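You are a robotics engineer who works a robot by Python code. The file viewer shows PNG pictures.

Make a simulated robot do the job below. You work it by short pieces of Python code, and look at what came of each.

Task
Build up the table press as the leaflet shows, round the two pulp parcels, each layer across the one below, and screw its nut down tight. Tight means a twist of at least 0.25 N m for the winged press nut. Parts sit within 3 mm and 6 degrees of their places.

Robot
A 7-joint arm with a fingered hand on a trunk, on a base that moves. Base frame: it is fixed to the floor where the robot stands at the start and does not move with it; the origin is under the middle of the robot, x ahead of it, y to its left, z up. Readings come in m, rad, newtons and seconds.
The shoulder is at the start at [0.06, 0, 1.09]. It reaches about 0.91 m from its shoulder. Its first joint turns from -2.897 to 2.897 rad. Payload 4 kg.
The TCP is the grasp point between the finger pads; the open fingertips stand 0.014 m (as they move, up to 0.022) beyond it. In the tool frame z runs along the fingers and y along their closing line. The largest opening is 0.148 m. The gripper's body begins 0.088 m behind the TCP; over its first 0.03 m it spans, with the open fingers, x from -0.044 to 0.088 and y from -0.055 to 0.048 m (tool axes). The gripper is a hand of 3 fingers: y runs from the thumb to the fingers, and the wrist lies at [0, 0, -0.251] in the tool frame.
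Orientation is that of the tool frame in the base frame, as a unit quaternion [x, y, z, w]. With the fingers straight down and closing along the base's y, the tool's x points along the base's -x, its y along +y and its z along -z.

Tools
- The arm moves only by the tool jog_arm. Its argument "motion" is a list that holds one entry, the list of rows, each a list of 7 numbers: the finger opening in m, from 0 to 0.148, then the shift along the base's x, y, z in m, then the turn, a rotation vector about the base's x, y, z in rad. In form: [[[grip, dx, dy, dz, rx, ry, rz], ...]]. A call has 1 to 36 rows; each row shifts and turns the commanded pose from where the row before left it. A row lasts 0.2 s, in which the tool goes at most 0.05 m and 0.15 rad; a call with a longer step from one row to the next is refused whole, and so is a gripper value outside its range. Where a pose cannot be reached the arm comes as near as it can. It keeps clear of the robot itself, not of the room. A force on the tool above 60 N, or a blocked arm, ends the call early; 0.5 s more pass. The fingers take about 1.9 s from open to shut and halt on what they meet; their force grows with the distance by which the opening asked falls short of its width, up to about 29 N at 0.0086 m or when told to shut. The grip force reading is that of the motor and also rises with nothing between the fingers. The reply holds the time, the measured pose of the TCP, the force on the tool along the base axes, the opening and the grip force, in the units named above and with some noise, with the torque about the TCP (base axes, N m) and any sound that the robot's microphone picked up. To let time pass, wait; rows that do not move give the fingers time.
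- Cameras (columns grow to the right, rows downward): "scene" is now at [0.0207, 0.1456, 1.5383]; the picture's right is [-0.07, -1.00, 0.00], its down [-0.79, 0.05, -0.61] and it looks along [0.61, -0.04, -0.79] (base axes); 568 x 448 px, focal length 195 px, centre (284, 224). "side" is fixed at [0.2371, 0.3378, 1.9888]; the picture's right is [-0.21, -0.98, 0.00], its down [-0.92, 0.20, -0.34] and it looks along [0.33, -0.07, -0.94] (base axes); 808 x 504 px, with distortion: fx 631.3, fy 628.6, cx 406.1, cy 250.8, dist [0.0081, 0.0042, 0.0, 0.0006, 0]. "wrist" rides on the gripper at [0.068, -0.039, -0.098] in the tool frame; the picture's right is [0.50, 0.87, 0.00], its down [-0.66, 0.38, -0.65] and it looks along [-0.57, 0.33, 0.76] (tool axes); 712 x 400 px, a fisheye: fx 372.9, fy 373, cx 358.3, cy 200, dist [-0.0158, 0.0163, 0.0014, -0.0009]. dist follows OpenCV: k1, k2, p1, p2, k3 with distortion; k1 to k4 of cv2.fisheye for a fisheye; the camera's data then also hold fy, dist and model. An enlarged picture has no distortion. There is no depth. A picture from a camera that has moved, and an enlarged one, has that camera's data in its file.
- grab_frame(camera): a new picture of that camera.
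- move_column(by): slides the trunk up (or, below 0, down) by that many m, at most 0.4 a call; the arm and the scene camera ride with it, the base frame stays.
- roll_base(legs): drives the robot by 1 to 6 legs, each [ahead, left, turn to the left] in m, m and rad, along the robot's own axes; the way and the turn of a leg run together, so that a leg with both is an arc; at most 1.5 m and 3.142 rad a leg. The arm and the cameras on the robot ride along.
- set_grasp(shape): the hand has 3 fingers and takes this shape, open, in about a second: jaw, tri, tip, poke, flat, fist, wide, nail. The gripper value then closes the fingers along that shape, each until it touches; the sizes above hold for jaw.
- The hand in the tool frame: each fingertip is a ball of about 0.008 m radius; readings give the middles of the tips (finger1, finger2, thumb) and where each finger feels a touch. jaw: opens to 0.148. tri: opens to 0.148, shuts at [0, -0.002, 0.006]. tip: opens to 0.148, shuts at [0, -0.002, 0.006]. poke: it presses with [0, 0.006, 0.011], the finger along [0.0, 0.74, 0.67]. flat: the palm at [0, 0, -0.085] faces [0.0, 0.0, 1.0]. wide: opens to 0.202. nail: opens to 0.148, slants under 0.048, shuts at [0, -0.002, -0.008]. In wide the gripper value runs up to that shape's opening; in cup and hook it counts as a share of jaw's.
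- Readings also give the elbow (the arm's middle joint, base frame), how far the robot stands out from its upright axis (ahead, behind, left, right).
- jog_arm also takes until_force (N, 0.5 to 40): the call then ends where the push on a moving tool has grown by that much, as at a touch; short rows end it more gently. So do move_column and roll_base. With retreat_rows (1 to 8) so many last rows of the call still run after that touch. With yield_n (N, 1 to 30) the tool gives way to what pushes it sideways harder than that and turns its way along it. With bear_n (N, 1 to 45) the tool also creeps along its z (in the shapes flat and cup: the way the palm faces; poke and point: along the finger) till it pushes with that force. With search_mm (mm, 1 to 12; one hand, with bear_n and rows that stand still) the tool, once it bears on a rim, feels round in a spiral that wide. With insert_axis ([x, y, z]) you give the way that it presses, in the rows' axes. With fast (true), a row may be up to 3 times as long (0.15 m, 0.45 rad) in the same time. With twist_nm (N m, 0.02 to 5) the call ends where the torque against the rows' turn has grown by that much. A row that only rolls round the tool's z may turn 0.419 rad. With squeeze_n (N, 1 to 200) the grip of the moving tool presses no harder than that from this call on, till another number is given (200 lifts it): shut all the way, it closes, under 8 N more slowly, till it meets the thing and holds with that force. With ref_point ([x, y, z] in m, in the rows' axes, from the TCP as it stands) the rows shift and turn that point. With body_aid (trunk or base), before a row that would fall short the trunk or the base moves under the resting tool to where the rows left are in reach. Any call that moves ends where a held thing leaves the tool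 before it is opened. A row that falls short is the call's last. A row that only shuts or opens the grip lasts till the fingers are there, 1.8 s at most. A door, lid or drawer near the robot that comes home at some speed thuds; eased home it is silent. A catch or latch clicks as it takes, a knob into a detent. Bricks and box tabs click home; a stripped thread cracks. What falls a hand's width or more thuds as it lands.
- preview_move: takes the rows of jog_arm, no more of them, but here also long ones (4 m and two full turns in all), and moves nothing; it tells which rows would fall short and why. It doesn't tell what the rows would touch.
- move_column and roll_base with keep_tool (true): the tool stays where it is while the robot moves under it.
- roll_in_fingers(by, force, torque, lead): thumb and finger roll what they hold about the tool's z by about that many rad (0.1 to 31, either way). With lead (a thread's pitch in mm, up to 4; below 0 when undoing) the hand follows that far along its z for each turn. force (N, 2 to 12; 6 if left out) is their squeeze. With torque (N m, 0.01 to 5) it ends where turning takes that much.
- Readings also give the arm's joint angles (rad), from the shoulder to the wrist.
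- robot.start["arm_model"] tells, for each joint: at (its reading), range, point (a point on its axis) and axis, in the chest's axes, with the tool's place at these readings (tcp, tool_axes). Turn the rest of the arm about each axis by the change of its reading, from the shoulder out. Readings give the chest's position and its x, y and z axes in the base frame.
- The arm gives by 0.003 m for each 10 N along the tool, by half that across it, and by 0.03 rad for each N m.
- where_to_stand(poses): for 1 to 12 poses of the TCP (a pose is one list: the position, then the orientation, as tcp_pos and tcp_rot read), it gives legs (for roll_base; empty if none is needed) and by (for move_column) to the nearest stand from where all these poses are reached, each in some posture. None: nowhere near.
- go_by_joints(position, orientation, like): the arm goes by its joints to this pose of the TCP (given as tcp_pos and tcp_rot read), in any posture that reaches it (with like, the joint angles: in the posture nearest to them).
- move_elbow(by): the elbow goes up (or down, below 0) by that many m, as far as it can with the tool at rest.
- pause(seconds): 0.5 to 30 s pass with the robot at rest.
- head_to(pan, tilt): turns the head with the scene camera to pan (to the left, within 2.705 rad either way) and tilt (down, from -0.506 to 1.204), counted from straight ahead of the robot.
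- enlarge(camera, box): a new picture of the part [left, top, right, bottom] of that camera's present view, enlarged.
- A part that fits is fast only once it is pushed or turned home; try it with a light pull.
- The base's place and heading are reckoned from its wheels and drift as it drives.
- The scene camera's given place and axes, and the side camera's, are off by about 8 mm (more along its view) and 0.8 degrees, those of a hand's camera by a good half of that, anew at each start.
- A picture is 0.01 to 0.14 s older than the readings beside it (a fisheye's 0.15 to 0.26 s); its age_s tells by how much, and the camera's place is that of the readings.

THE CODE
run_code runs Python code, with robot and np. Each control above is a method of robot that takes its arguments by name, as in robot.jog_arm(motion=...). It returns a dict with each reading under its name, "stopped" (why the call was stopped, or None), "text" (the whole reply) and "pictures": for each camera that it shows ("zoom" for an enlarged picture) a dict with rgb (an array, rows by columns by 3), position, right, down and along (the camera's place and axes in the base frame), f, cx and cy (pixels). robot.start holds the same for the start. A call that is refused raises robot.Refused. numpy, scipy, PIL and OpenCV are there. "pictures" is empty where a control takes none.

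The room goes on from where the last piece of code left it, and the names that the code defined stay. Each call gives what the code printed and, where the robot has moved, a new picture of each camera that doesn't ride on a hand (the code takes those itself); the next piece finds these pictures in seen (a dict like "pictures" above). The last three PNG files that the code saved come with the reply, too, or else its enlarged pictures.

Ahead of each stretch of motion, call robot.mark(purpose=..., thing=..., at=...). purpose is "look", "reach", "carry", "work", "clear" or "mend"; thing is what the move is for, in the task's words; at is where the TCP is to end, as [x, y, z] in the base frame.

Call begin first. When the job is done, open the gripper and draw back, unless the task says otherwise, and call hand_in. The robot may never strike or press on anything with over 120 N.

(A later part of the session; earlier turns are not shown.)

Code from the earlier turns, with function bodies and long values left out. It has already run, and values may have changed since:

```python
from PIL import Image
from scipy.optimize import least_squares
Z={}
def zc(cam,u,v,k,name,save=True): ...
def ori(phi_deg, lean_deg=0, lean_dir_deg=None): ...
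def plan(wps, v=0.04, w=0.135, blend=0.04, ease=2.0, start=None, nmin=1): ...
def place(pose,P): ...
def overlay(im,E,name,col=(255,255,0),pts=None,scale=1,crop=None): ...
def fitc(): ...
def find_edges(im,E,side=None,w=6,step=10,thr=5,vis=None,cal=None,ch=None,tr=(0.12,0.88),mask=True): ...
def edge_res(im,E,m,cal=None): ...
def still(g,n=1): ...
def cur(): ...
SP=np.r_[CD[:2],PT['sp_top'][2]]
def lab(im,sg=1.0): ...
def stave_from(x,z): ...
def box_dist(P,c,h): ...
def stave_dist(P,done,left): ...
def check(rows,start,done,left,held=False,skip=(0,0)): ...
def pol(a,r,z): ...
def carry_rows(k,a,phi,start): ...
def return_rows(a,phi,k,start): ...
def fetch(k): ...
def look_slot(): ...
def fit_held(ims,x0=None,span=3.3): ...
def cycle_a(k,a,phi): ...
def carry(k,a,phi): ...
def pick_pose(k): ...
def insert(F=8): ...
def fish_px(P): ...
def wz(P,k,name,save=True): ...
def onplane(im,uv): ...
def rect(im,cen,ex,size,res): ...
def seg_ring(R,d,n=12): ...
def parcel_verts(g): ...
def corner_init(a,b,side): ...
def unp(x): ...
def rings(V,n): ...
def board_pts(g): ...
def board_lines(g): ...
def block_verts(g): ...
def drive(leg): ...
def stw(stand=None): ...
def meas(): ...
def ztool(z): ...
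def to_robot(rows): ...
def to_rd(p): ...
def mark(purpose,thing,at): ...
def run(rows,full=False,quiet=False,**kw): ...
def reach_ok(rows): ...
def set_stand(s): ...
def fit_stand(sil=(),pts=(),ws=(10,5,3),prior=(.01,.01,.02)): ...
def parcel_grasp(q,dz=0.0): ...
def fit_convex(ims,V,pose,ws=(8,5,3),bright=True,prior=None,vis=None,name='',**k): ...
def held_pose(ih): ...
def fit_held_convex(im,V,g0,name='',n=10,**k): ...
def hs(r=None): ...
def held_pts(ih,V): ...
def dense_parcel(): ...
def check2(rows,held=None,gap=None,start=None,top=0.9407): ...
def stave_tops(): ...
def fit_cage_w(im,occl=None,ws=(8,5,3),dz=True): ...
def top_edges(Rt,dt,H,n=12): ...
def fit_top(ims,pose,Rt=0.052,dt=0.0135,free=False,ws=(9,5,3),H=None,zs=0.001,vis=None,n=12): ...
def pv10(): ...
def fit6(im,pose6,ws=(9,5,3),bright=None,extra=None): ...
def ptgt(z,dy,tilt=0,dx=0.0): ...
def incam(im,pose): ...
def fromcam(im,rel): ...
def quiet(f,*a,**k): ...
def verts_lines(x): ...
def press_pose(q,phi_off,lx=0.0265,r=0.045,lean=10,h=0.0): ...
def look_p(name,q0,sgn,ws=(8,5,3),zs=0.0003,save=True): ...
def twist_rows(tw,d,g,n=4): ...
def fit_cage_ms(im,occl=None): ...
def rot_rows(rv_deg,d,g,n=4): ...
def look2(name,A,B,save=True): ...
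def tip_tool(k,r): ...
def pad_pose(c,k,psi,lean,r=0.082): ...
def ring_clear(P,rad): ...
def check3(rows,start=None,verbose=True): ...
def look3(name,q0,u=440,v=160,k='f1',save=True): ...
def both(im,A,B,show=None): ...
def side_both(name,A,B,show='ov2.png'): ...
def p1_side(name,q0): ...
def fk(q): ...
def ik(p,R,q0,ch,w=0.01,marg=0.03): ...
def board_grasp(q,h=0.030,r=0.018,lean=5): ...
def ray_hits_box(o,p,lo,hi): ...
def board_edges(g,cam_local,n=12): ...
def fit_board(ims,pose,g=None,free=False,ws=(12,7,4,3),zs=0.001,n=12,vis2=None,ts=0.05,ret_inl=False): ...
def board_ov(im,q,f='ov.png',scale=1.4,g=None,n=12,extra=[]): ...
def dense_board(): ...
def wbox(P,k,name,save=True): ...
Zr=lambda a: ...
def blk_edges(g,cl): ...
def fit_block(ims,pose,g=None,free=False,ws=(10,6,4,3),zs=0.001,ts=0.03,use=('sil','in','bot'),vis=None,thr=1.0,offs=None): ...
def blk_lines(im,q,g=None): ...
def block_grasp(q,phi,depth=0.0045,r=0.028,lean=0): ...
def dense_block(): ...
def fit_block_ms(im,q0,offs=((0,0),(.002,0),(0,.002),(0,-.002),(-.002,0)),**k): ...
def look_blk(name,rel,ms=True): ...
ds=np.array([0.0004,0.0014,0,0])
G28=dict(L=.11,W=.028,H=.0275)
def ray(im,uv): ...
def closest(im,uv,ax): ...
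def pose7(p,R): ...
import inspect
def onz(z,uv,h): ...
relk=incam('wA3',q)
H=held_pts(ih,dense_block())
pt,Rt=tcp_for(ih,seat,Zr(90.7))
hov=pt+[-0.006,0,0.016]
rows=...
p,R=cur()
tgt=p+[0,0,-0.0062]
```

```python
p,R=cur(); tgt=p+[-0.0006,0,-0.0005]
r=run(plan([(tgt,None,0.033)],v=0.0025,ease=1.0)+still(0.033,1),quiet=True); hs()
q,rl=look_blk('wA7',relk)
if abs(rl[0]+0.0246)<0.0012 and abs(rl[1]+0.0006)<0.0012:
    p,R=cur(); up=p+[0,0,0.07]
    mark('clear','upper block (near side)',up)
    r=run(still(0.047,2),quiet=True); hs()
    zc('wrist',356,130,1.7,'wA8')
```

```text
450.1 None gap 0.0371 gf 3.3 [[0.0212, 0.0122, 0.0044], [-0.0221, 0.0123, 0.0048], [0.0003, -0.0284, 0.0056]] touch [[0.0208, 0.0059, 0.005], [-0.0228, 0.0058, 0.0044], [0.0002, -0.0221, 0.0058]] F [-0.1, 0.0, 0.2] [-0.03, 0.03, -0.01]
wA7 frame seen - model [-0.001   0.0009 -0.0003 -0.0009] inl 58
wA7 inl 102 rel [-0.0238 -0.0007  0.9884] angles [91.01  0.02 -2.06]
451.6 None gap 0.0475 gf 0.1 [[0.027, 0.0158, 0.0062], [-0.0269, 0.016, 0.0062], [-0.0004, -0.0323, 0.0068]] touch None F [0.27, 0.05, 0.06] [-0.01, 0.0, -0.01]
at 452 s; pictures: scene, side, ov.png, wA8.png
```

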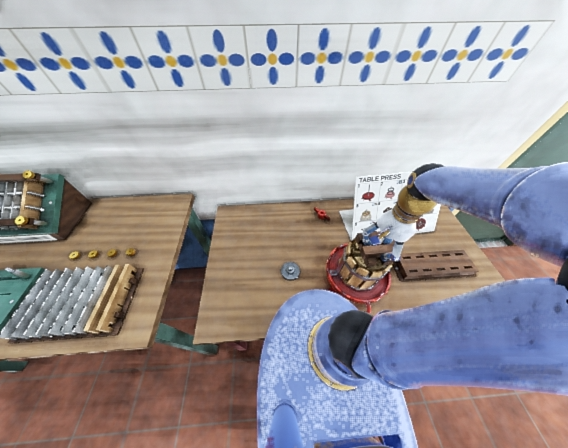

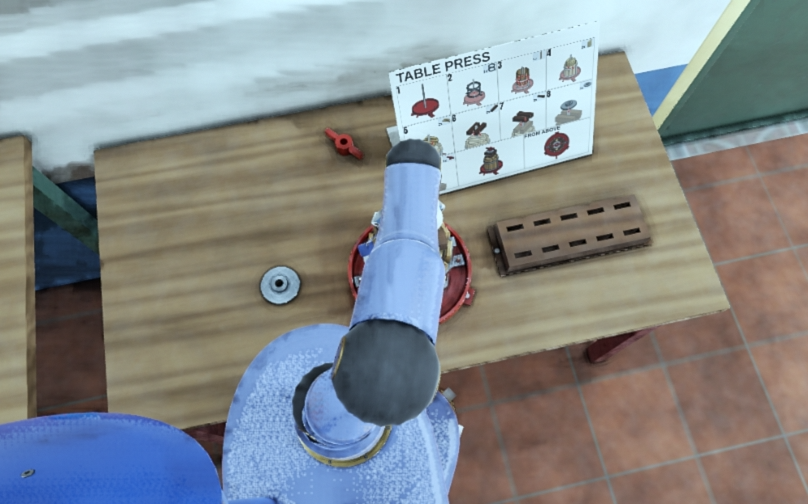

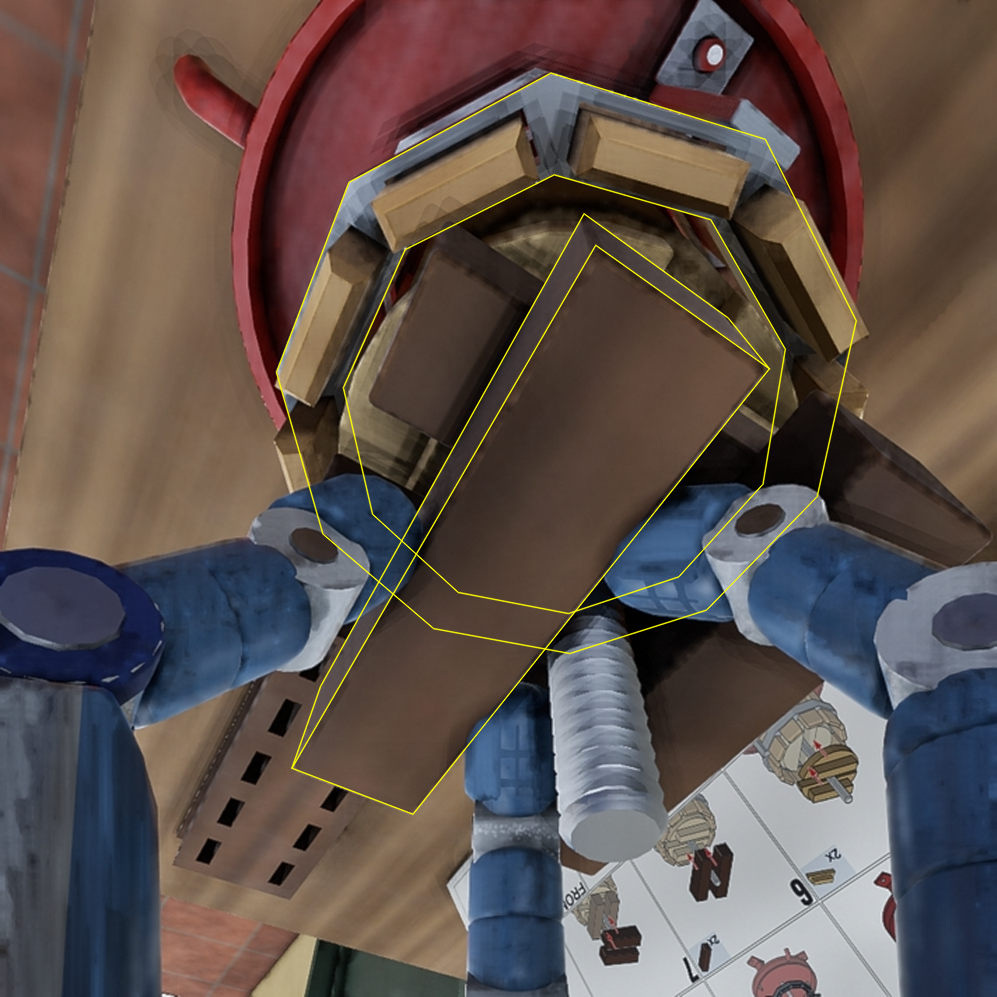

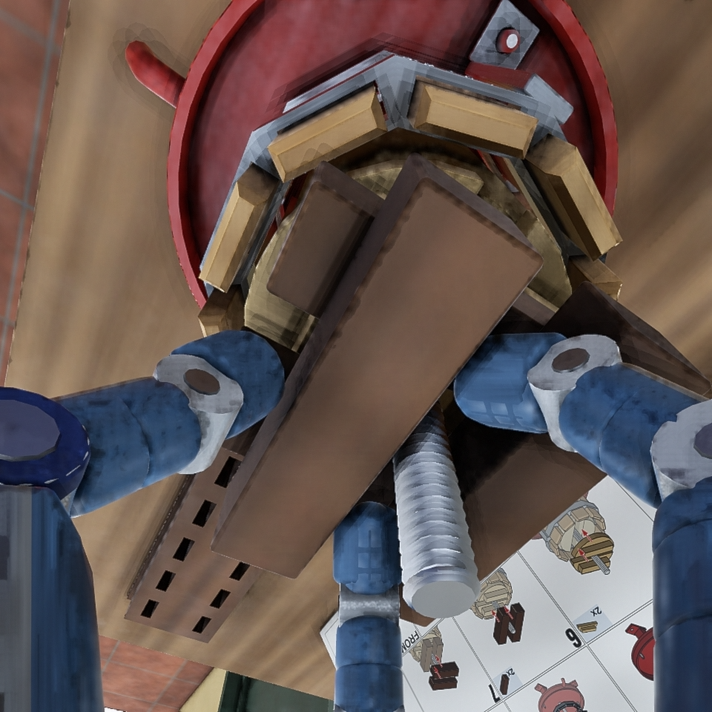

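```python
zc('side',280,285,10,'sPl5',save=False)
def circ(c,r,z,n=48,a0=0,a1=360):
    a=np.radians(np.linspace(a0,a1,n+1)); P=np.c_[c[0]+r*np.cos(a),c[1]+r*np.sin(a),np.full(n+1,z)]; return np.stack([P[:-1],P[1:]],1)
c=np.array([0.6691,0.5131])
L=list(circ(c,0.01625,0.7627))+list(circ(c,0.0088,0.7627))+list(circ(c,0.01625,0.7505,a0=130,a1=290))+list(circ(c,0.0395,0.7485))
overlay('sPl5',L,'ov.png',scale=1.5)
from PIL import ImageOps
im=Image.fromarray(Z['sPl5']['rgb']).resize((1212,760),Image.LANCZOS); ImageOps.autocontrast(im).save('a.png')
print([k for k in Z if 'plat' in k.lower() or 'pl' in k.lower() or 'nut' in k.lower() or 'leaf' in k.lower()])
```

```text
['w7_nut', 'w_nut0', 'w_nut1', 'w_leaf1', 'w_leaf2', 'w_leaf3', 's_leaf', 's_leaf2', 's_nut', 's_plate', 'leaf', 'w_leaf', 'sPl4', 'sPl5']
at 452 s; pictures: ov.png, a.png
```

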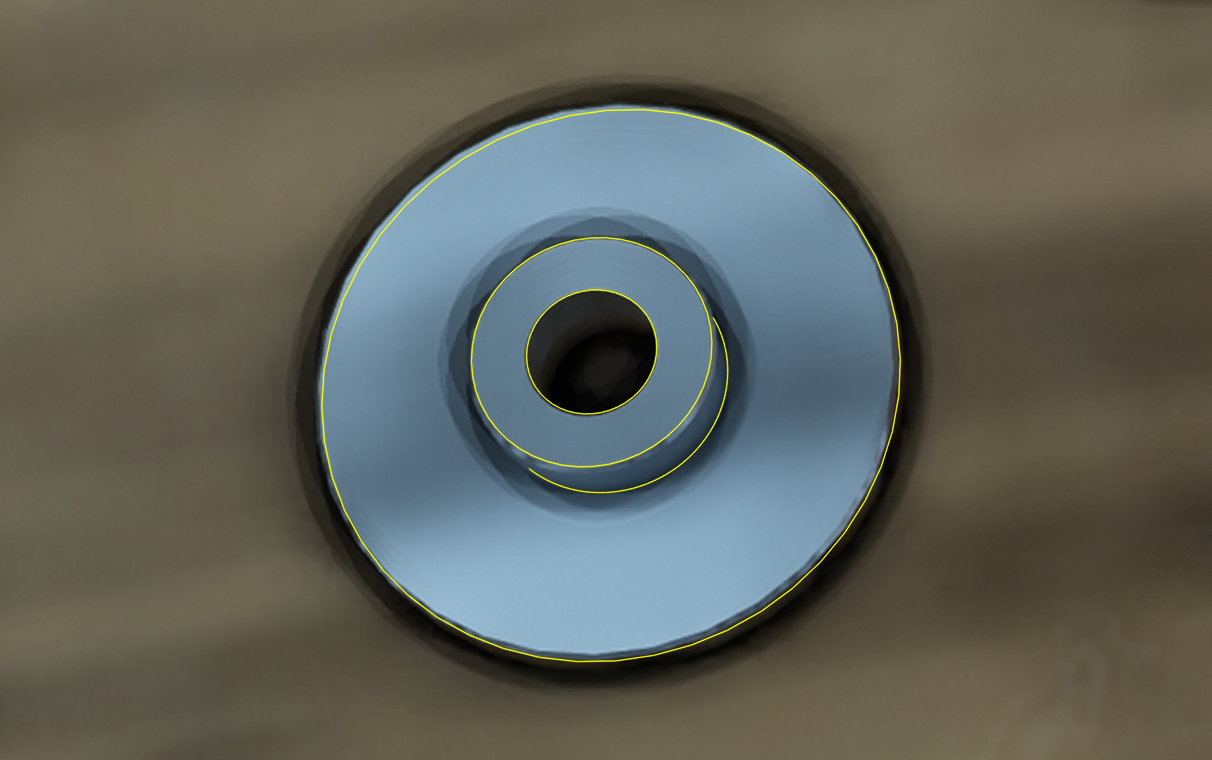

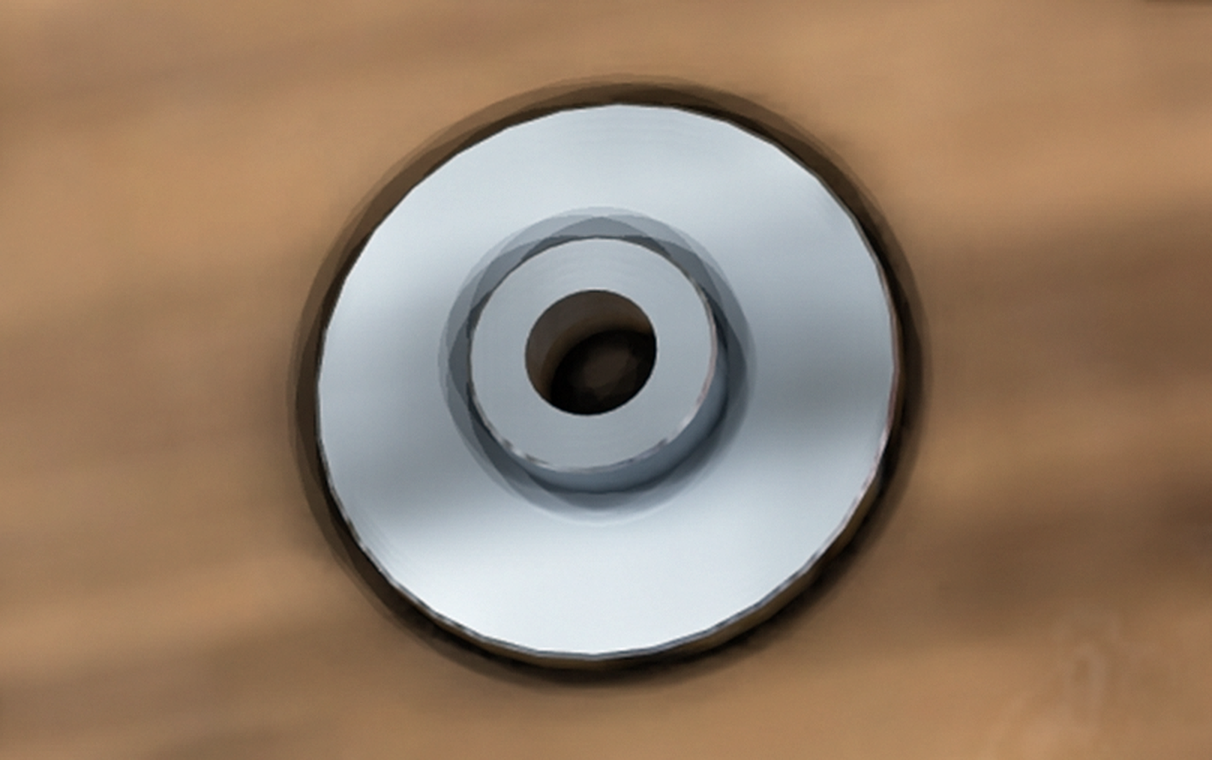

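```python
PLc=np.array([0.6691,0.5131]); p,R=cur()
pg=np.r_[PLc,0.7665]; pre=pg+[0,0,0.04]
rows=plan([(p+[-0.001,0,0.03],None,0.047),(p+[-0.003,0.003,0.085],None,0.05),(np.array([0.66,0.47,1.03]),ori(0),0.058),(pre+[0,0,0.06],ori(0),0.058),(pre,ori(0),0.056)],v=[0.016,0.03,0.04,0.04,0.03],blend=[0.01,0.025,0.08,0.04],ease=1.5)
o=check2(rows,top=1.0147); print(o[:12,:2].round(4)); print(reach_ok(rows))
```

```text
17 rows; least hand-spindle, hand-stack, held-spindle, held-stack [ 0.0108 -0.0105  9.      9.    ] at [2 0 0 0]
[[ 0.011  -0.0105]
 [ 0.011  -0.0022]
 [ 0.0108  0.014 ]
 [ 0.0128  0.037 ]
 [ 0.0238  0.0587]
 [ 0.0245  0.0513]
 [ 0.041   0.0396]
 [ 0.0695  0.0352]
 [ 0.1008  0.0431]
 [ 0.1303  0.0651]
 [ 0.1554  0.0842]
 [ 0.1749  0.098 ]]
True
at 452 s; pictures: scene, side
```

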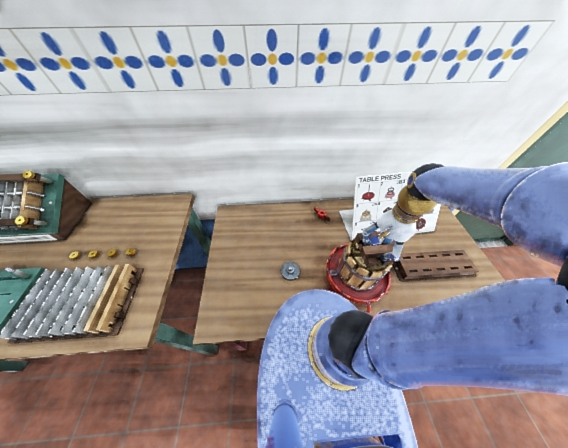

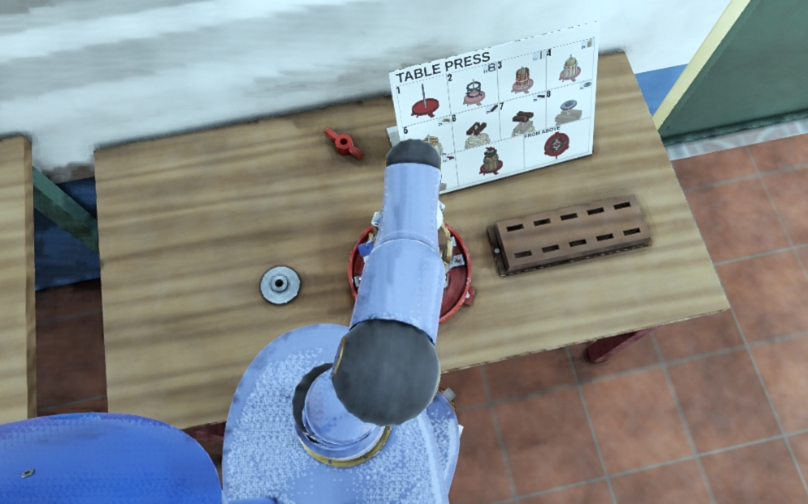

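```python
mark('reach','pressure plate',pg)
r=run(rows); print(meas()[0]-pre)
PLG=dict(R=0.0397,rh=0.0164,ri=0.0089,t=0.008,H=0.020)
def ring(r,z,n=40):
    a=np.linspace(0,2*np.pi,n+1); P=np.c_[r*np.cos(a),r*np.sin(a),np.full(n+1,z)]; return np.stack([P[:-1],P[1:]],1)
def plate_edges(g): return np.concatenate([ring(g['R'],g['t'],48),ring(g['rh'],g['H'],28),ring(g['ri'],g['H'],20)])
zc('wrist',356,140,1.9,'wP1',save=False)
qP=np.r_[PLc,0.7425,0,0,0]
overlay('wP1',list(place(qP,plate_edges(PLG))),'ov.png',scale=1.4)
zc('side',411,240,7,'sP5')
```

```text
t 456.0 stop None | tcp [0.6682 0.5078 0.8072] phi -0.32 zaxis [ 0.0014 -0.0014 -1.    ] | F [0.1, 0.6, 0.6] M [-0.01, -0.01, -0.01] gap 0.055 gf 0.0
[ 0.0012 -0.0017  0.0007]
at 456 s; pictures: scene, side, ov.png, sP5.png
```

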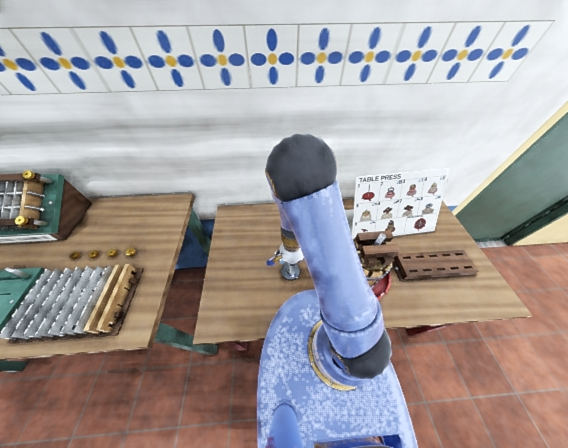

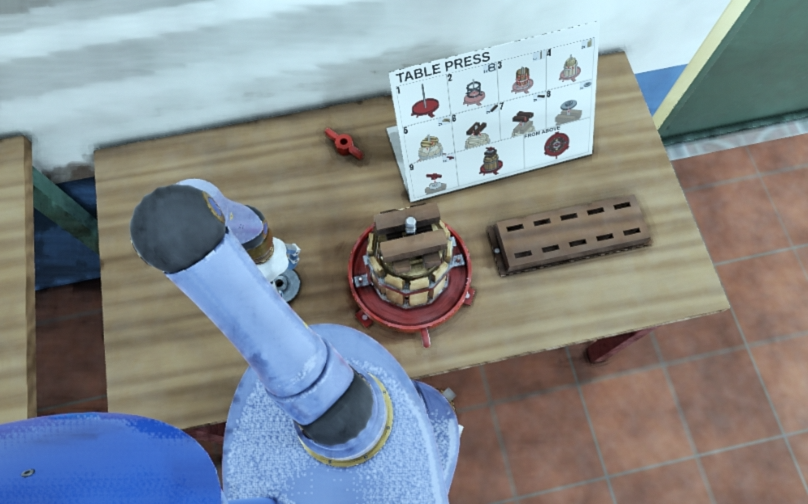

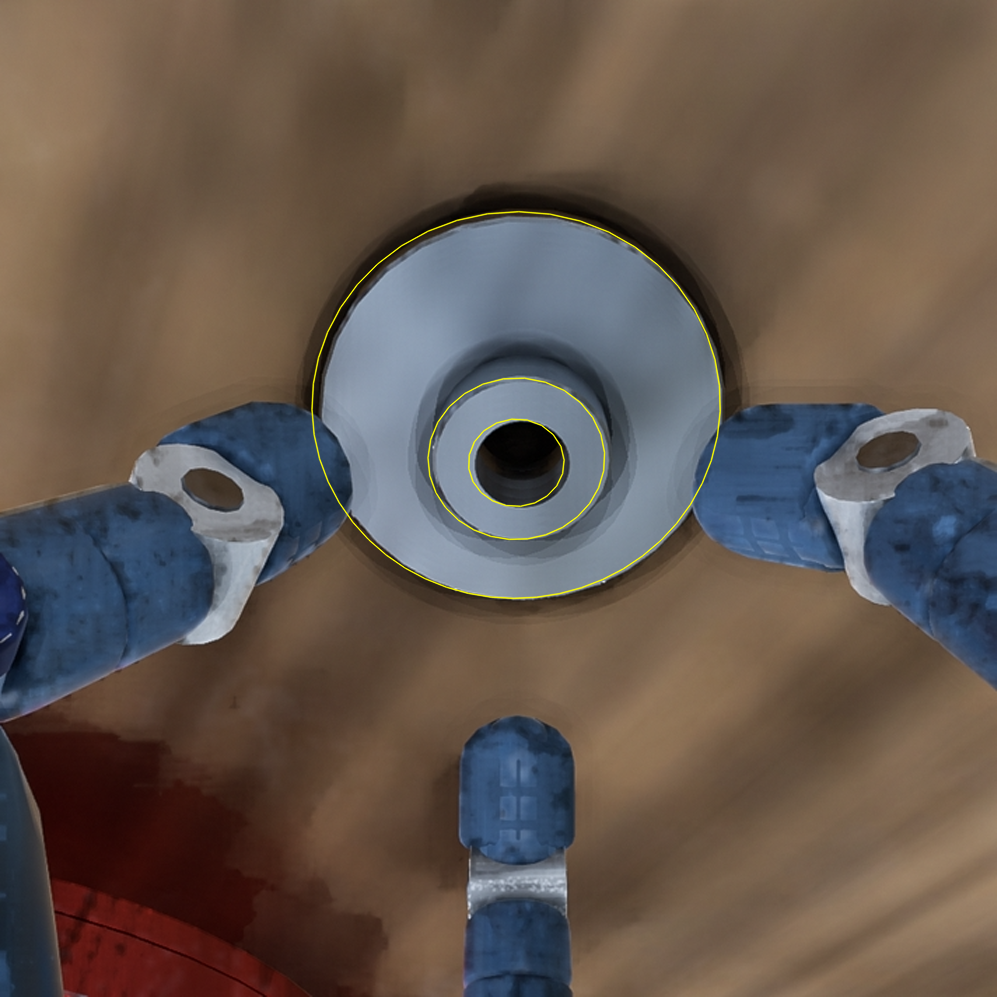

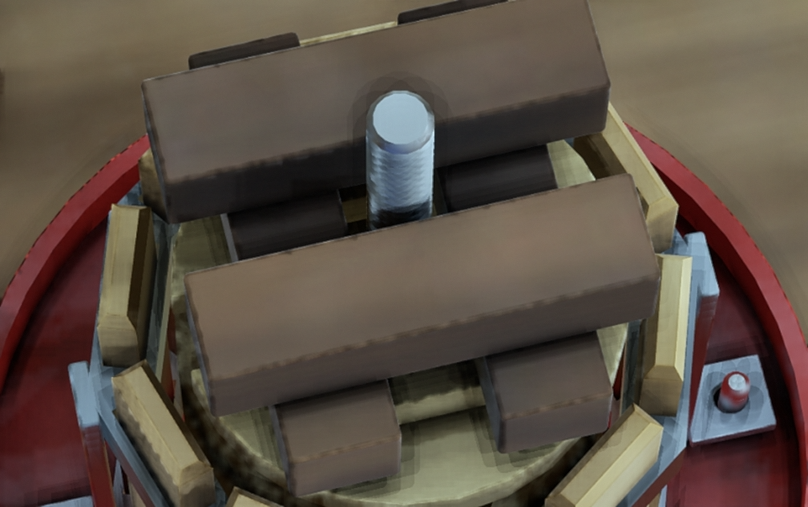

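```python
zc('side',411,232,7,'sP6',save=False)
L=[]
for sx in (1,-1):
    q0=np.r_[SP[0]+ds[0]+sx*0.0246,SP[1]+ds[1],0.9870,np.radians(90.8)]
    c=[quiet(fit_block,['sP6'],q0+np.r_[dx,dy,0,0],g=G28,zs=0.0002,ws=(8,5,3)) for dx in (-.001,0,.001) for dy in (-.001,0,.001)]
    q,_,inl=max(c,key=lambda a:a[2]); print(sx,inl,q[:2]-SP[:2]-ds[:2],q[2],np.degrees(q[3])); L+=list(blk_lines('sP6',q,G28) if 'g' in inspect.signature(blk_lines).parameters else blk_lines('sP6',q))
overlay('sP6',L,'a.png',scale=1.4)
def fit_plate(im,q0,g=PLG,free=False,ws=(8,5,3),zs=0.003,ts=0.02,thr=3):
    keys=['R','rh','ri']; x0=np.r_[q0[:3],q0[4:6],[g[k] for k in keys]]; x=x0.copy(); pr=np.r_[.01,.01,zs,ts,ts,[0.001 if free else 1e-6]*3]
    E=lambda x:place(np.r_[x[:3],0,x[3:5]],plate_edges({**g,**dict(zip(keys,x[5:]))}))
    for w in ws:
        m=find_edges(im,E(x),None,w=w,step=8,thr=thr,tr=(0.25,0.75))
        s=least_squares(lambda x:np.r_[edge_res(im,E(x),m)/1.0,(x-x0)/pr],x,loss='cauchy',f_scale=max(.6,w/6),x_scale=.001); x=s.x
    inl=int((np.abs(s.fun[:-len(x)])<0.8).sum()); print(im,'plate',x[:3],np.degrees(x[3:5]).round(2),x[5:],'n',len(m),'inl',inl)
    return np.r_[x[:3],0,x[3:5]],E(x)
q,E=fit_plate('wP1',qP,ts=0.003); q,E=fit_plate('wP1',q,ts=0.003,free=True,zs=0.001)
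overlay('wP1',list(E),'ov.png',scale=1.4)
qs,E=fit_plate('sPl5',qP,ts=0.0001,free=True,zs=0.0001)
```

```text
1 89 [ 0.031  -0.0021] 0.9727064190613909 90.9601935426895
-1 74 [-0.0255 -0.0006] 0.9869510997394481 91.47001333100127
wP1 plate [0.6706 0.5129 0.7415] [-0.03 -0.06] [0.0397 0.0164 0.0089] n 168 inl 151
wP1 plate [0.6706 0.5128 0.7413] [-0.09 -0.09] [0.0398 0.0162 0.0089] n 168 inl 158
sPl5 plate [0.669  0.5132 0.7425] [-0.  0.] [0.0397 0.0163 0.009 ] n 148 inl 120
at 456 s; pictures: a.png, ov.png
```

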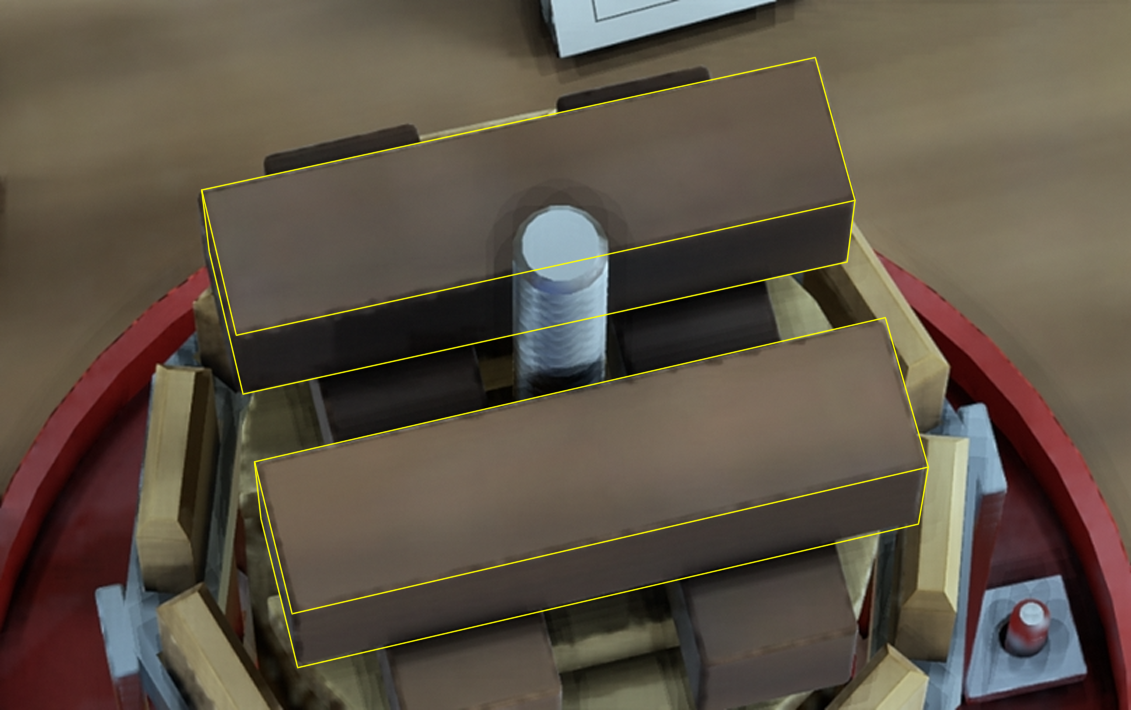

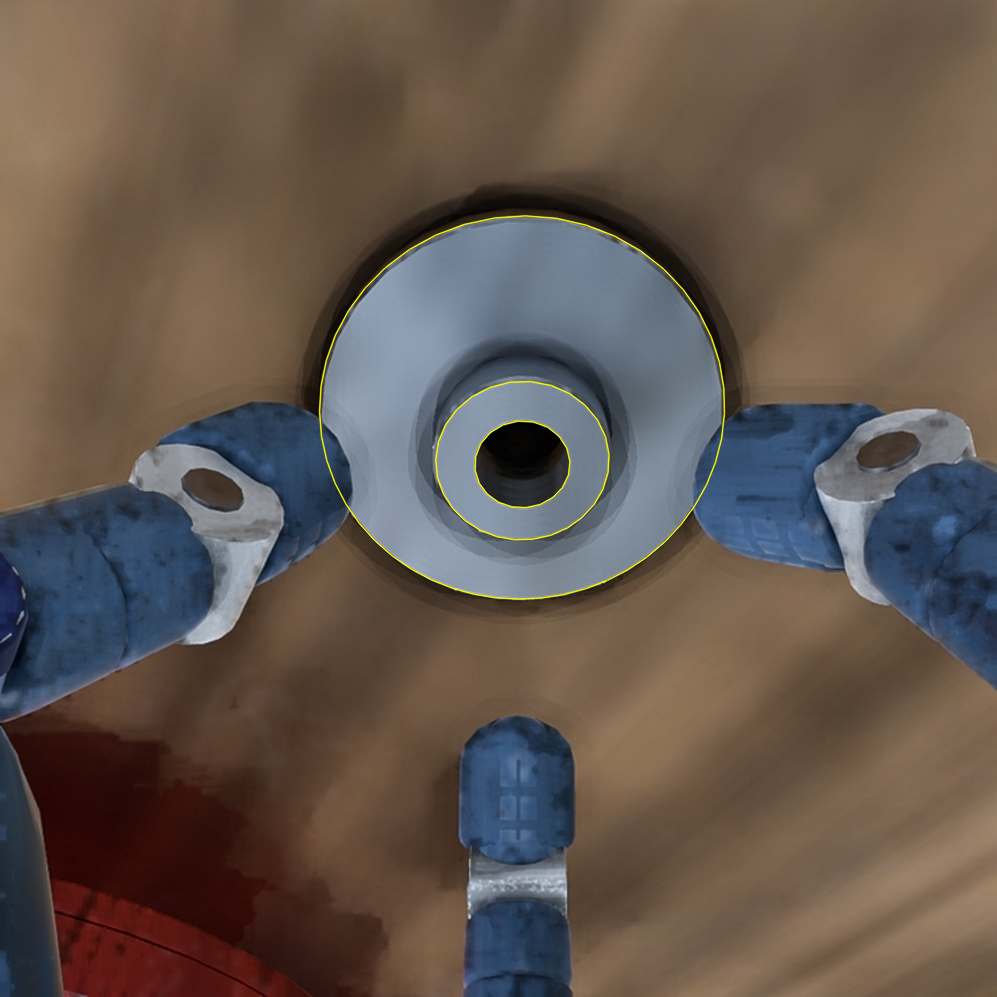

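```python
qP=q.copy(); pg=np.r_[qP[:2],0.7652]
off=meas()[0]-cur()[0]; print(off)
mark('reach','pressure plate',pg)
r=run(plan([(pg-[off[0],off[1],0],ori(0),0.050)],v=0.014,ease=2)+still(0.05,2),quiet=True); hs(); print(meas()[0]-pg)
zc('wrist',356,160,2.0,'wP2',save=False)
q,E=fit_plate('wP2',qP,ts=0.005,zs=0.003)
overlay('wP2',list(E),'ov.png',scale=1.4); pm,Rm=meas(); print('hub top in tool',Rm.inv().apply(place(q,[0,0,0.02])-pm))
```

```text
[ 0.0008 -0.0012  0.0003]
457.5 None gap 0.0501 gf 0.1 [[0.0294, 0.0172, 0.0058], [-0.0285, 0.0176, 0.0061], [0.0004, -0.0327, 0.0062]] touch None F [0.01, 0.03, -0.53] [-0.04, -0.01, 0.03]
[-0.001   0.0025  0.0014]
wP2 plate [0.6705 0.5122 0.7395] [-0.41 -0.33] [0.0397 0.0164 0.0089] n 157 inl 135
hub top in tool [-0.003   0.0008  0.0071]
at 458 s; pictures: scene, side, ov.png
```

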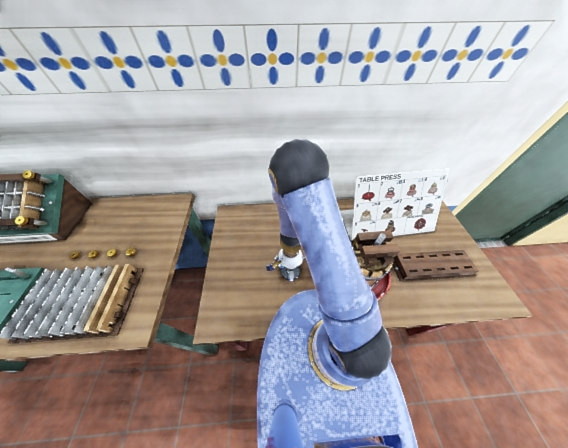

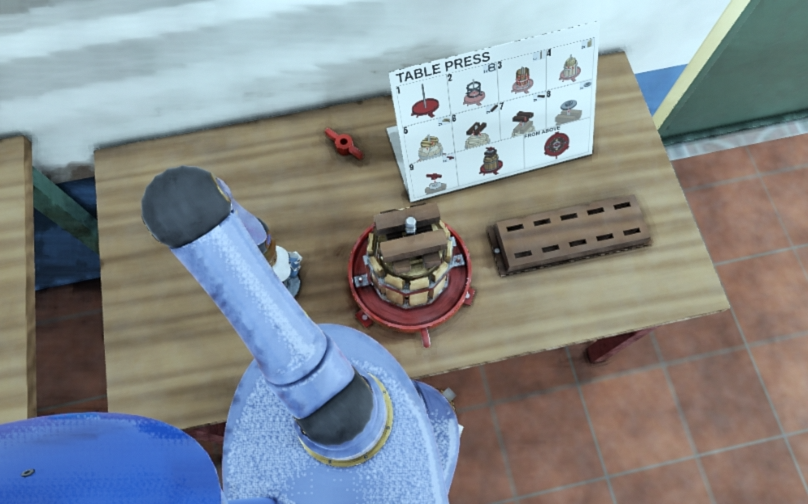

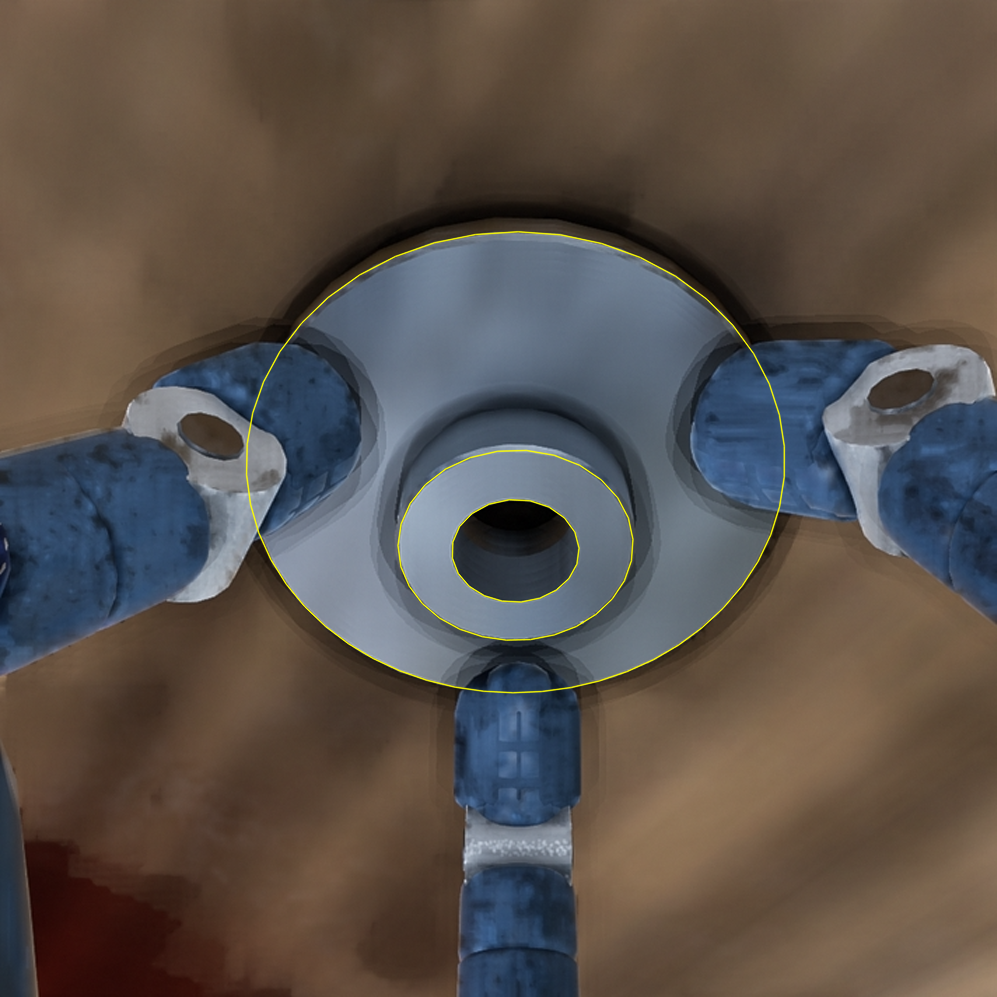

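```python
p,R=cur(); tgt=p+[0.0005,-0.0020,-0.0040]
r=run(plan([(tgt,None,0.05)],v=0.002,ease=1)+still(0.05,2),quiet=True); hs()
zc('wrist',356,160,2.0,'wP3',save=False)
q,E=fit_plate('wP3',q,ts=0.005,zs=0.003)
overlay('wP3',list(E),'ov.png',scale=1.4); pm,Rm=meas(); print(pm,'hub top in tool',Rm.inv().apply(place(q,[0,0,0.02])-pm))
```

```text
459.0 None gap 0.0501 gf 0.1 [[0.0284, 0.0159, 0.0059], [-0.0278, 0.0155, 0.006], [0.0004, -0.0327, 0.0062]] touch [[0.0279, 0.018, 0.0153], [-0.0271, 0.016, 0.0145], None] F [-0.23, 0.53, 3.74] [0.08, -0.02, 0.0]
wP3 plate [0.6693 0.5123 0.7403] [-0.54 -0.37] [0.0397 0.0164 0.0089] n 158 inl 132
[0.6716 0.513  0.761 ] hub top in tool [-0.0005 -0.0025  0.0007]
at 459 s; pictures: scene, side, ov.png
```

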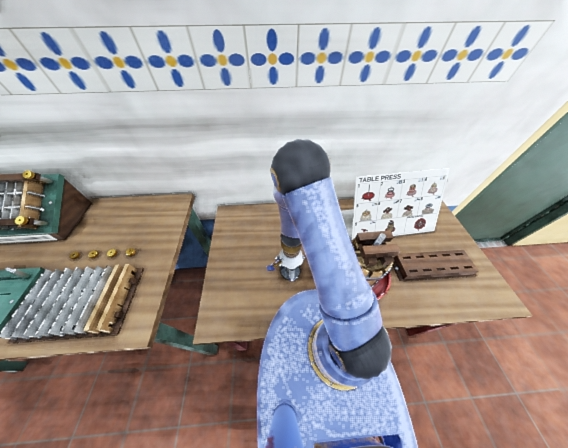

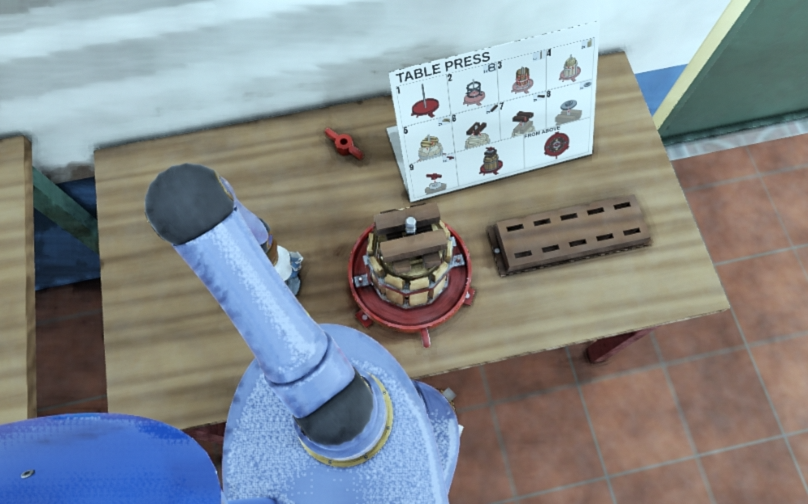

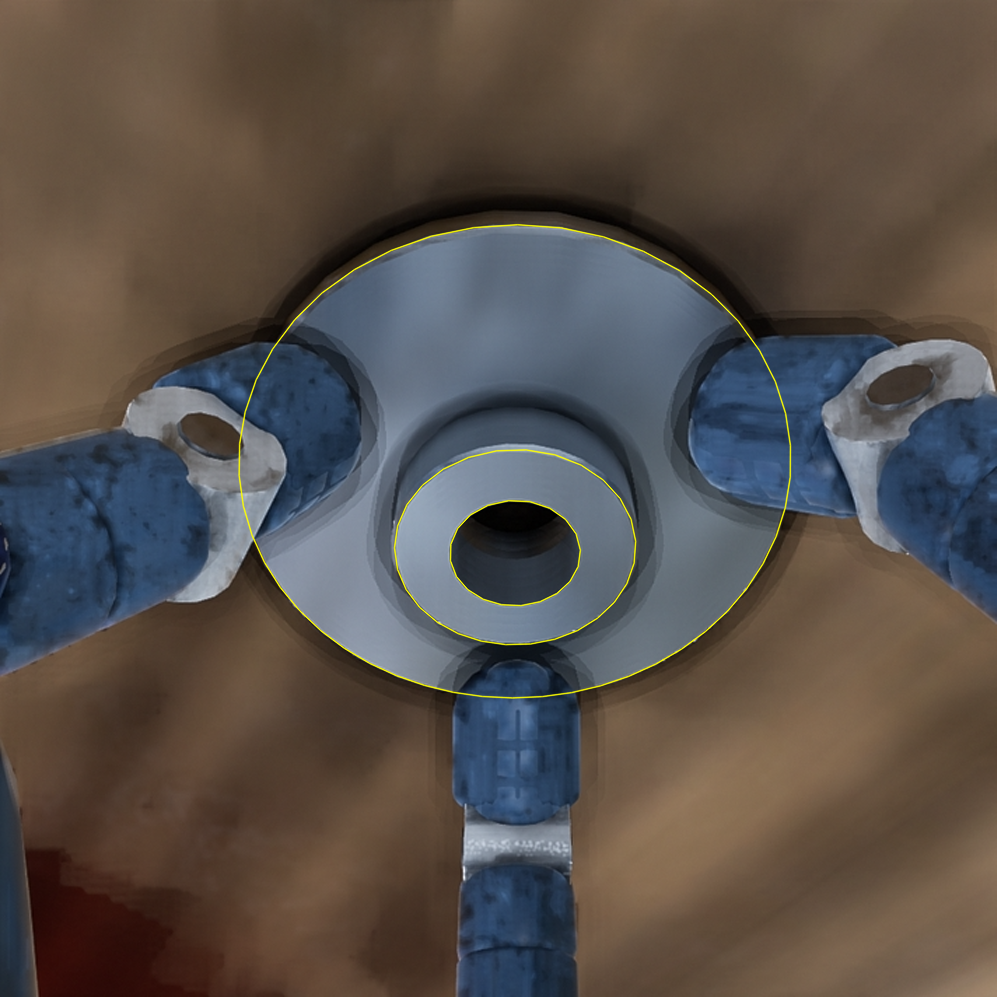

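```python
r=run([[0.044,-0.0005,0,0.0004,0,0,0]]+still(0.024,5),quiet=True,squeeze_n=12); hs()
zc('wrist',356,160,2.0,'wP4',save=False)
q,E=fit_plate('wP4',q,ts=0.01,zs=0.003,ws=(12,8,5,3))
overlay('wP4',list(E),'ov.png',scale=1.4); pm,Rm=meas(); print(pm,'hub top in tool',Rm.inv().apply(place(q,[0,0,0.02])-pm))
```

```text
461.3 None gap 0.0361 gf 11.6 [[0.0179, 0.0092, 0.0034], [-0.0186, 0.01, 0.0044], [-0.0003, -0.0233, 0.0041]] touch [[0.0131, 0.0065, 0.0037], [-0.0141, 0.0076, 0.0036], [0.001, -0.0177, 0.004]] F [0.28, -0.38, -0.04] [-0.05, 0.0, 0.0]
wP4 plate [0.6678 0.5139 0.7399] [-0.45 -0.17] [0.0397 0.0164 0.0089] n 128 inl 105
[0.6699 0.5121 0.7611] hub top in tool [ 0.002  -0.0021  0.0012]
at 461 s; pictures: scene, side, ov.png
```

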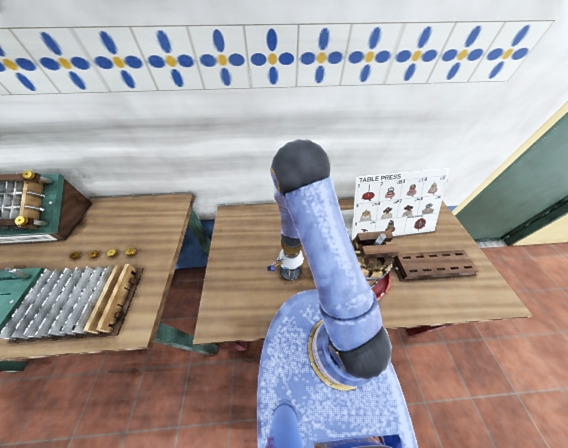

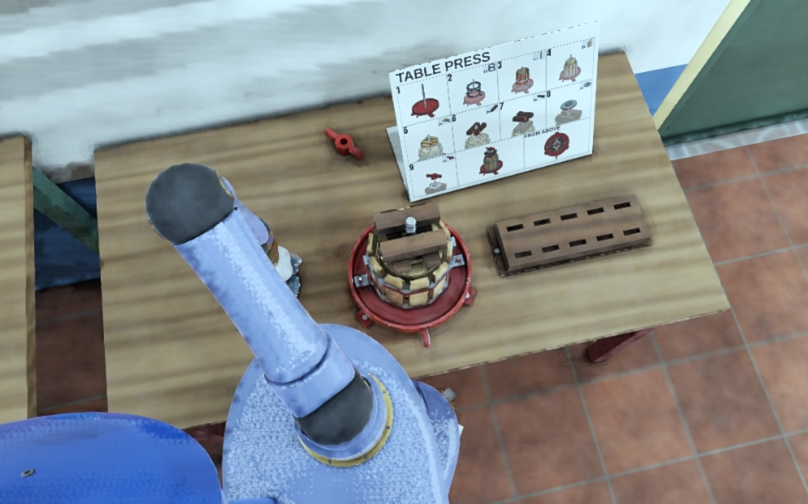

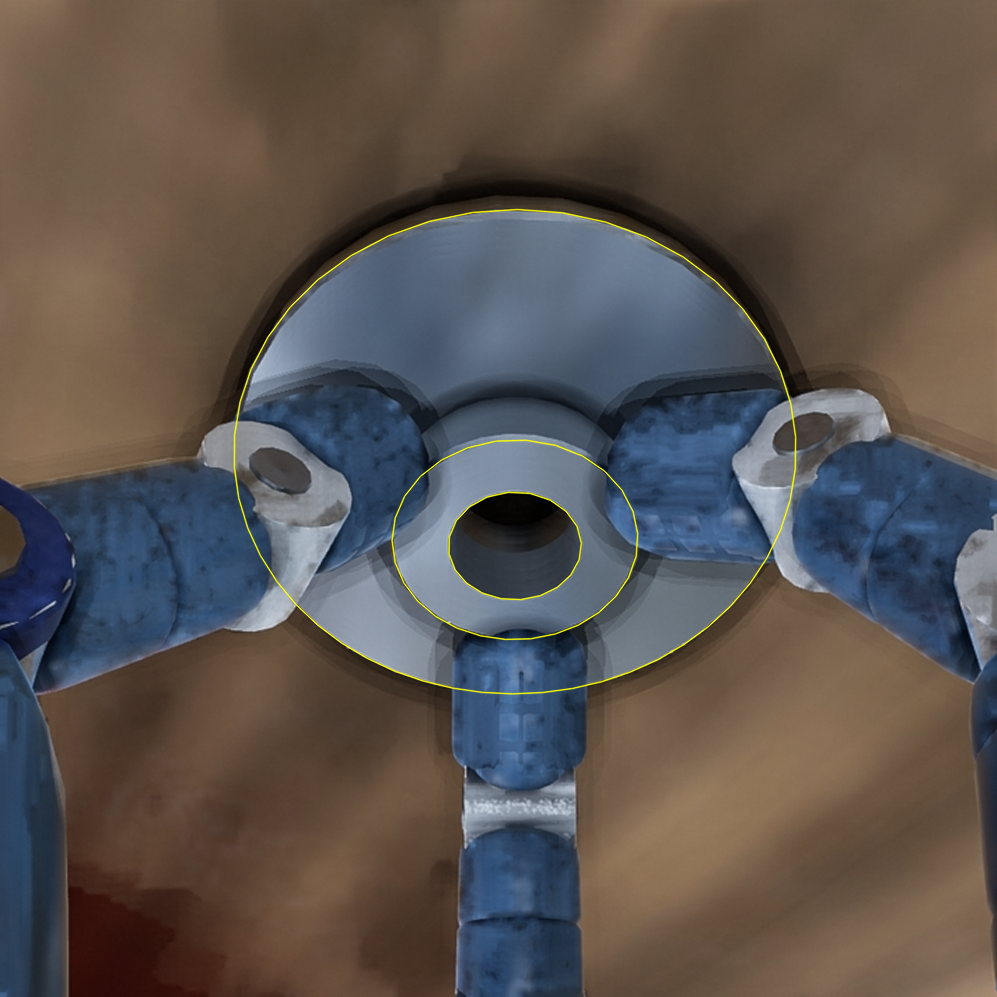

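```python
relp=incam('wP4',q)
p,R=cur(); mark('carry','pressure plate',np.r_[SP[:2],1.037])
r=run(plan([(p+[0,0,0.025],None,0.024)],v=0.009,ease=1.5)+still(0.024,2),quiet=True); hs()
zc('wrist',356,160,2.0,'wP5',save=False)
q0=fromcam('wP5',relp); q0[3:]=0
q,E=fit_plate('wP5',q0,ts=0.02,zs=0.003,ws=(12,8,5,3))
overlay('wP5',list(E),'ov.png',scale=1.4); pm,Rm=meas(); print(pm,'hub top in tool',Rm.inv().apply(place(q,[0,0,0.02])-pm))
```

```text
462.8 None gap 0.0357 gf 12.2 [[0.0179, 0.0092, 0.0034], [-0.0186, 0.01, 0.0044], [-0.0003, -0.0233, 0.0041]] touch [[0.0132, 0.007, 0.0041], [-0.0144, 0.0071, 0.005], [0.0006, -0.0179, 0.0036]] F [-0.07, 0.02, -3.15] [0.04, 0.0, 0.03]
wP5 plate [0.6682 0.5158 0.7645] [-0.29 -0.43] [0.0397 0.0164 0.0089] n 120 inl 99
[0.671  0.5127 0.7857] hub top in tool [ 0.0032 -0.0029  0.0012]
at 463 s; pictures: scene, side, ov.png
```

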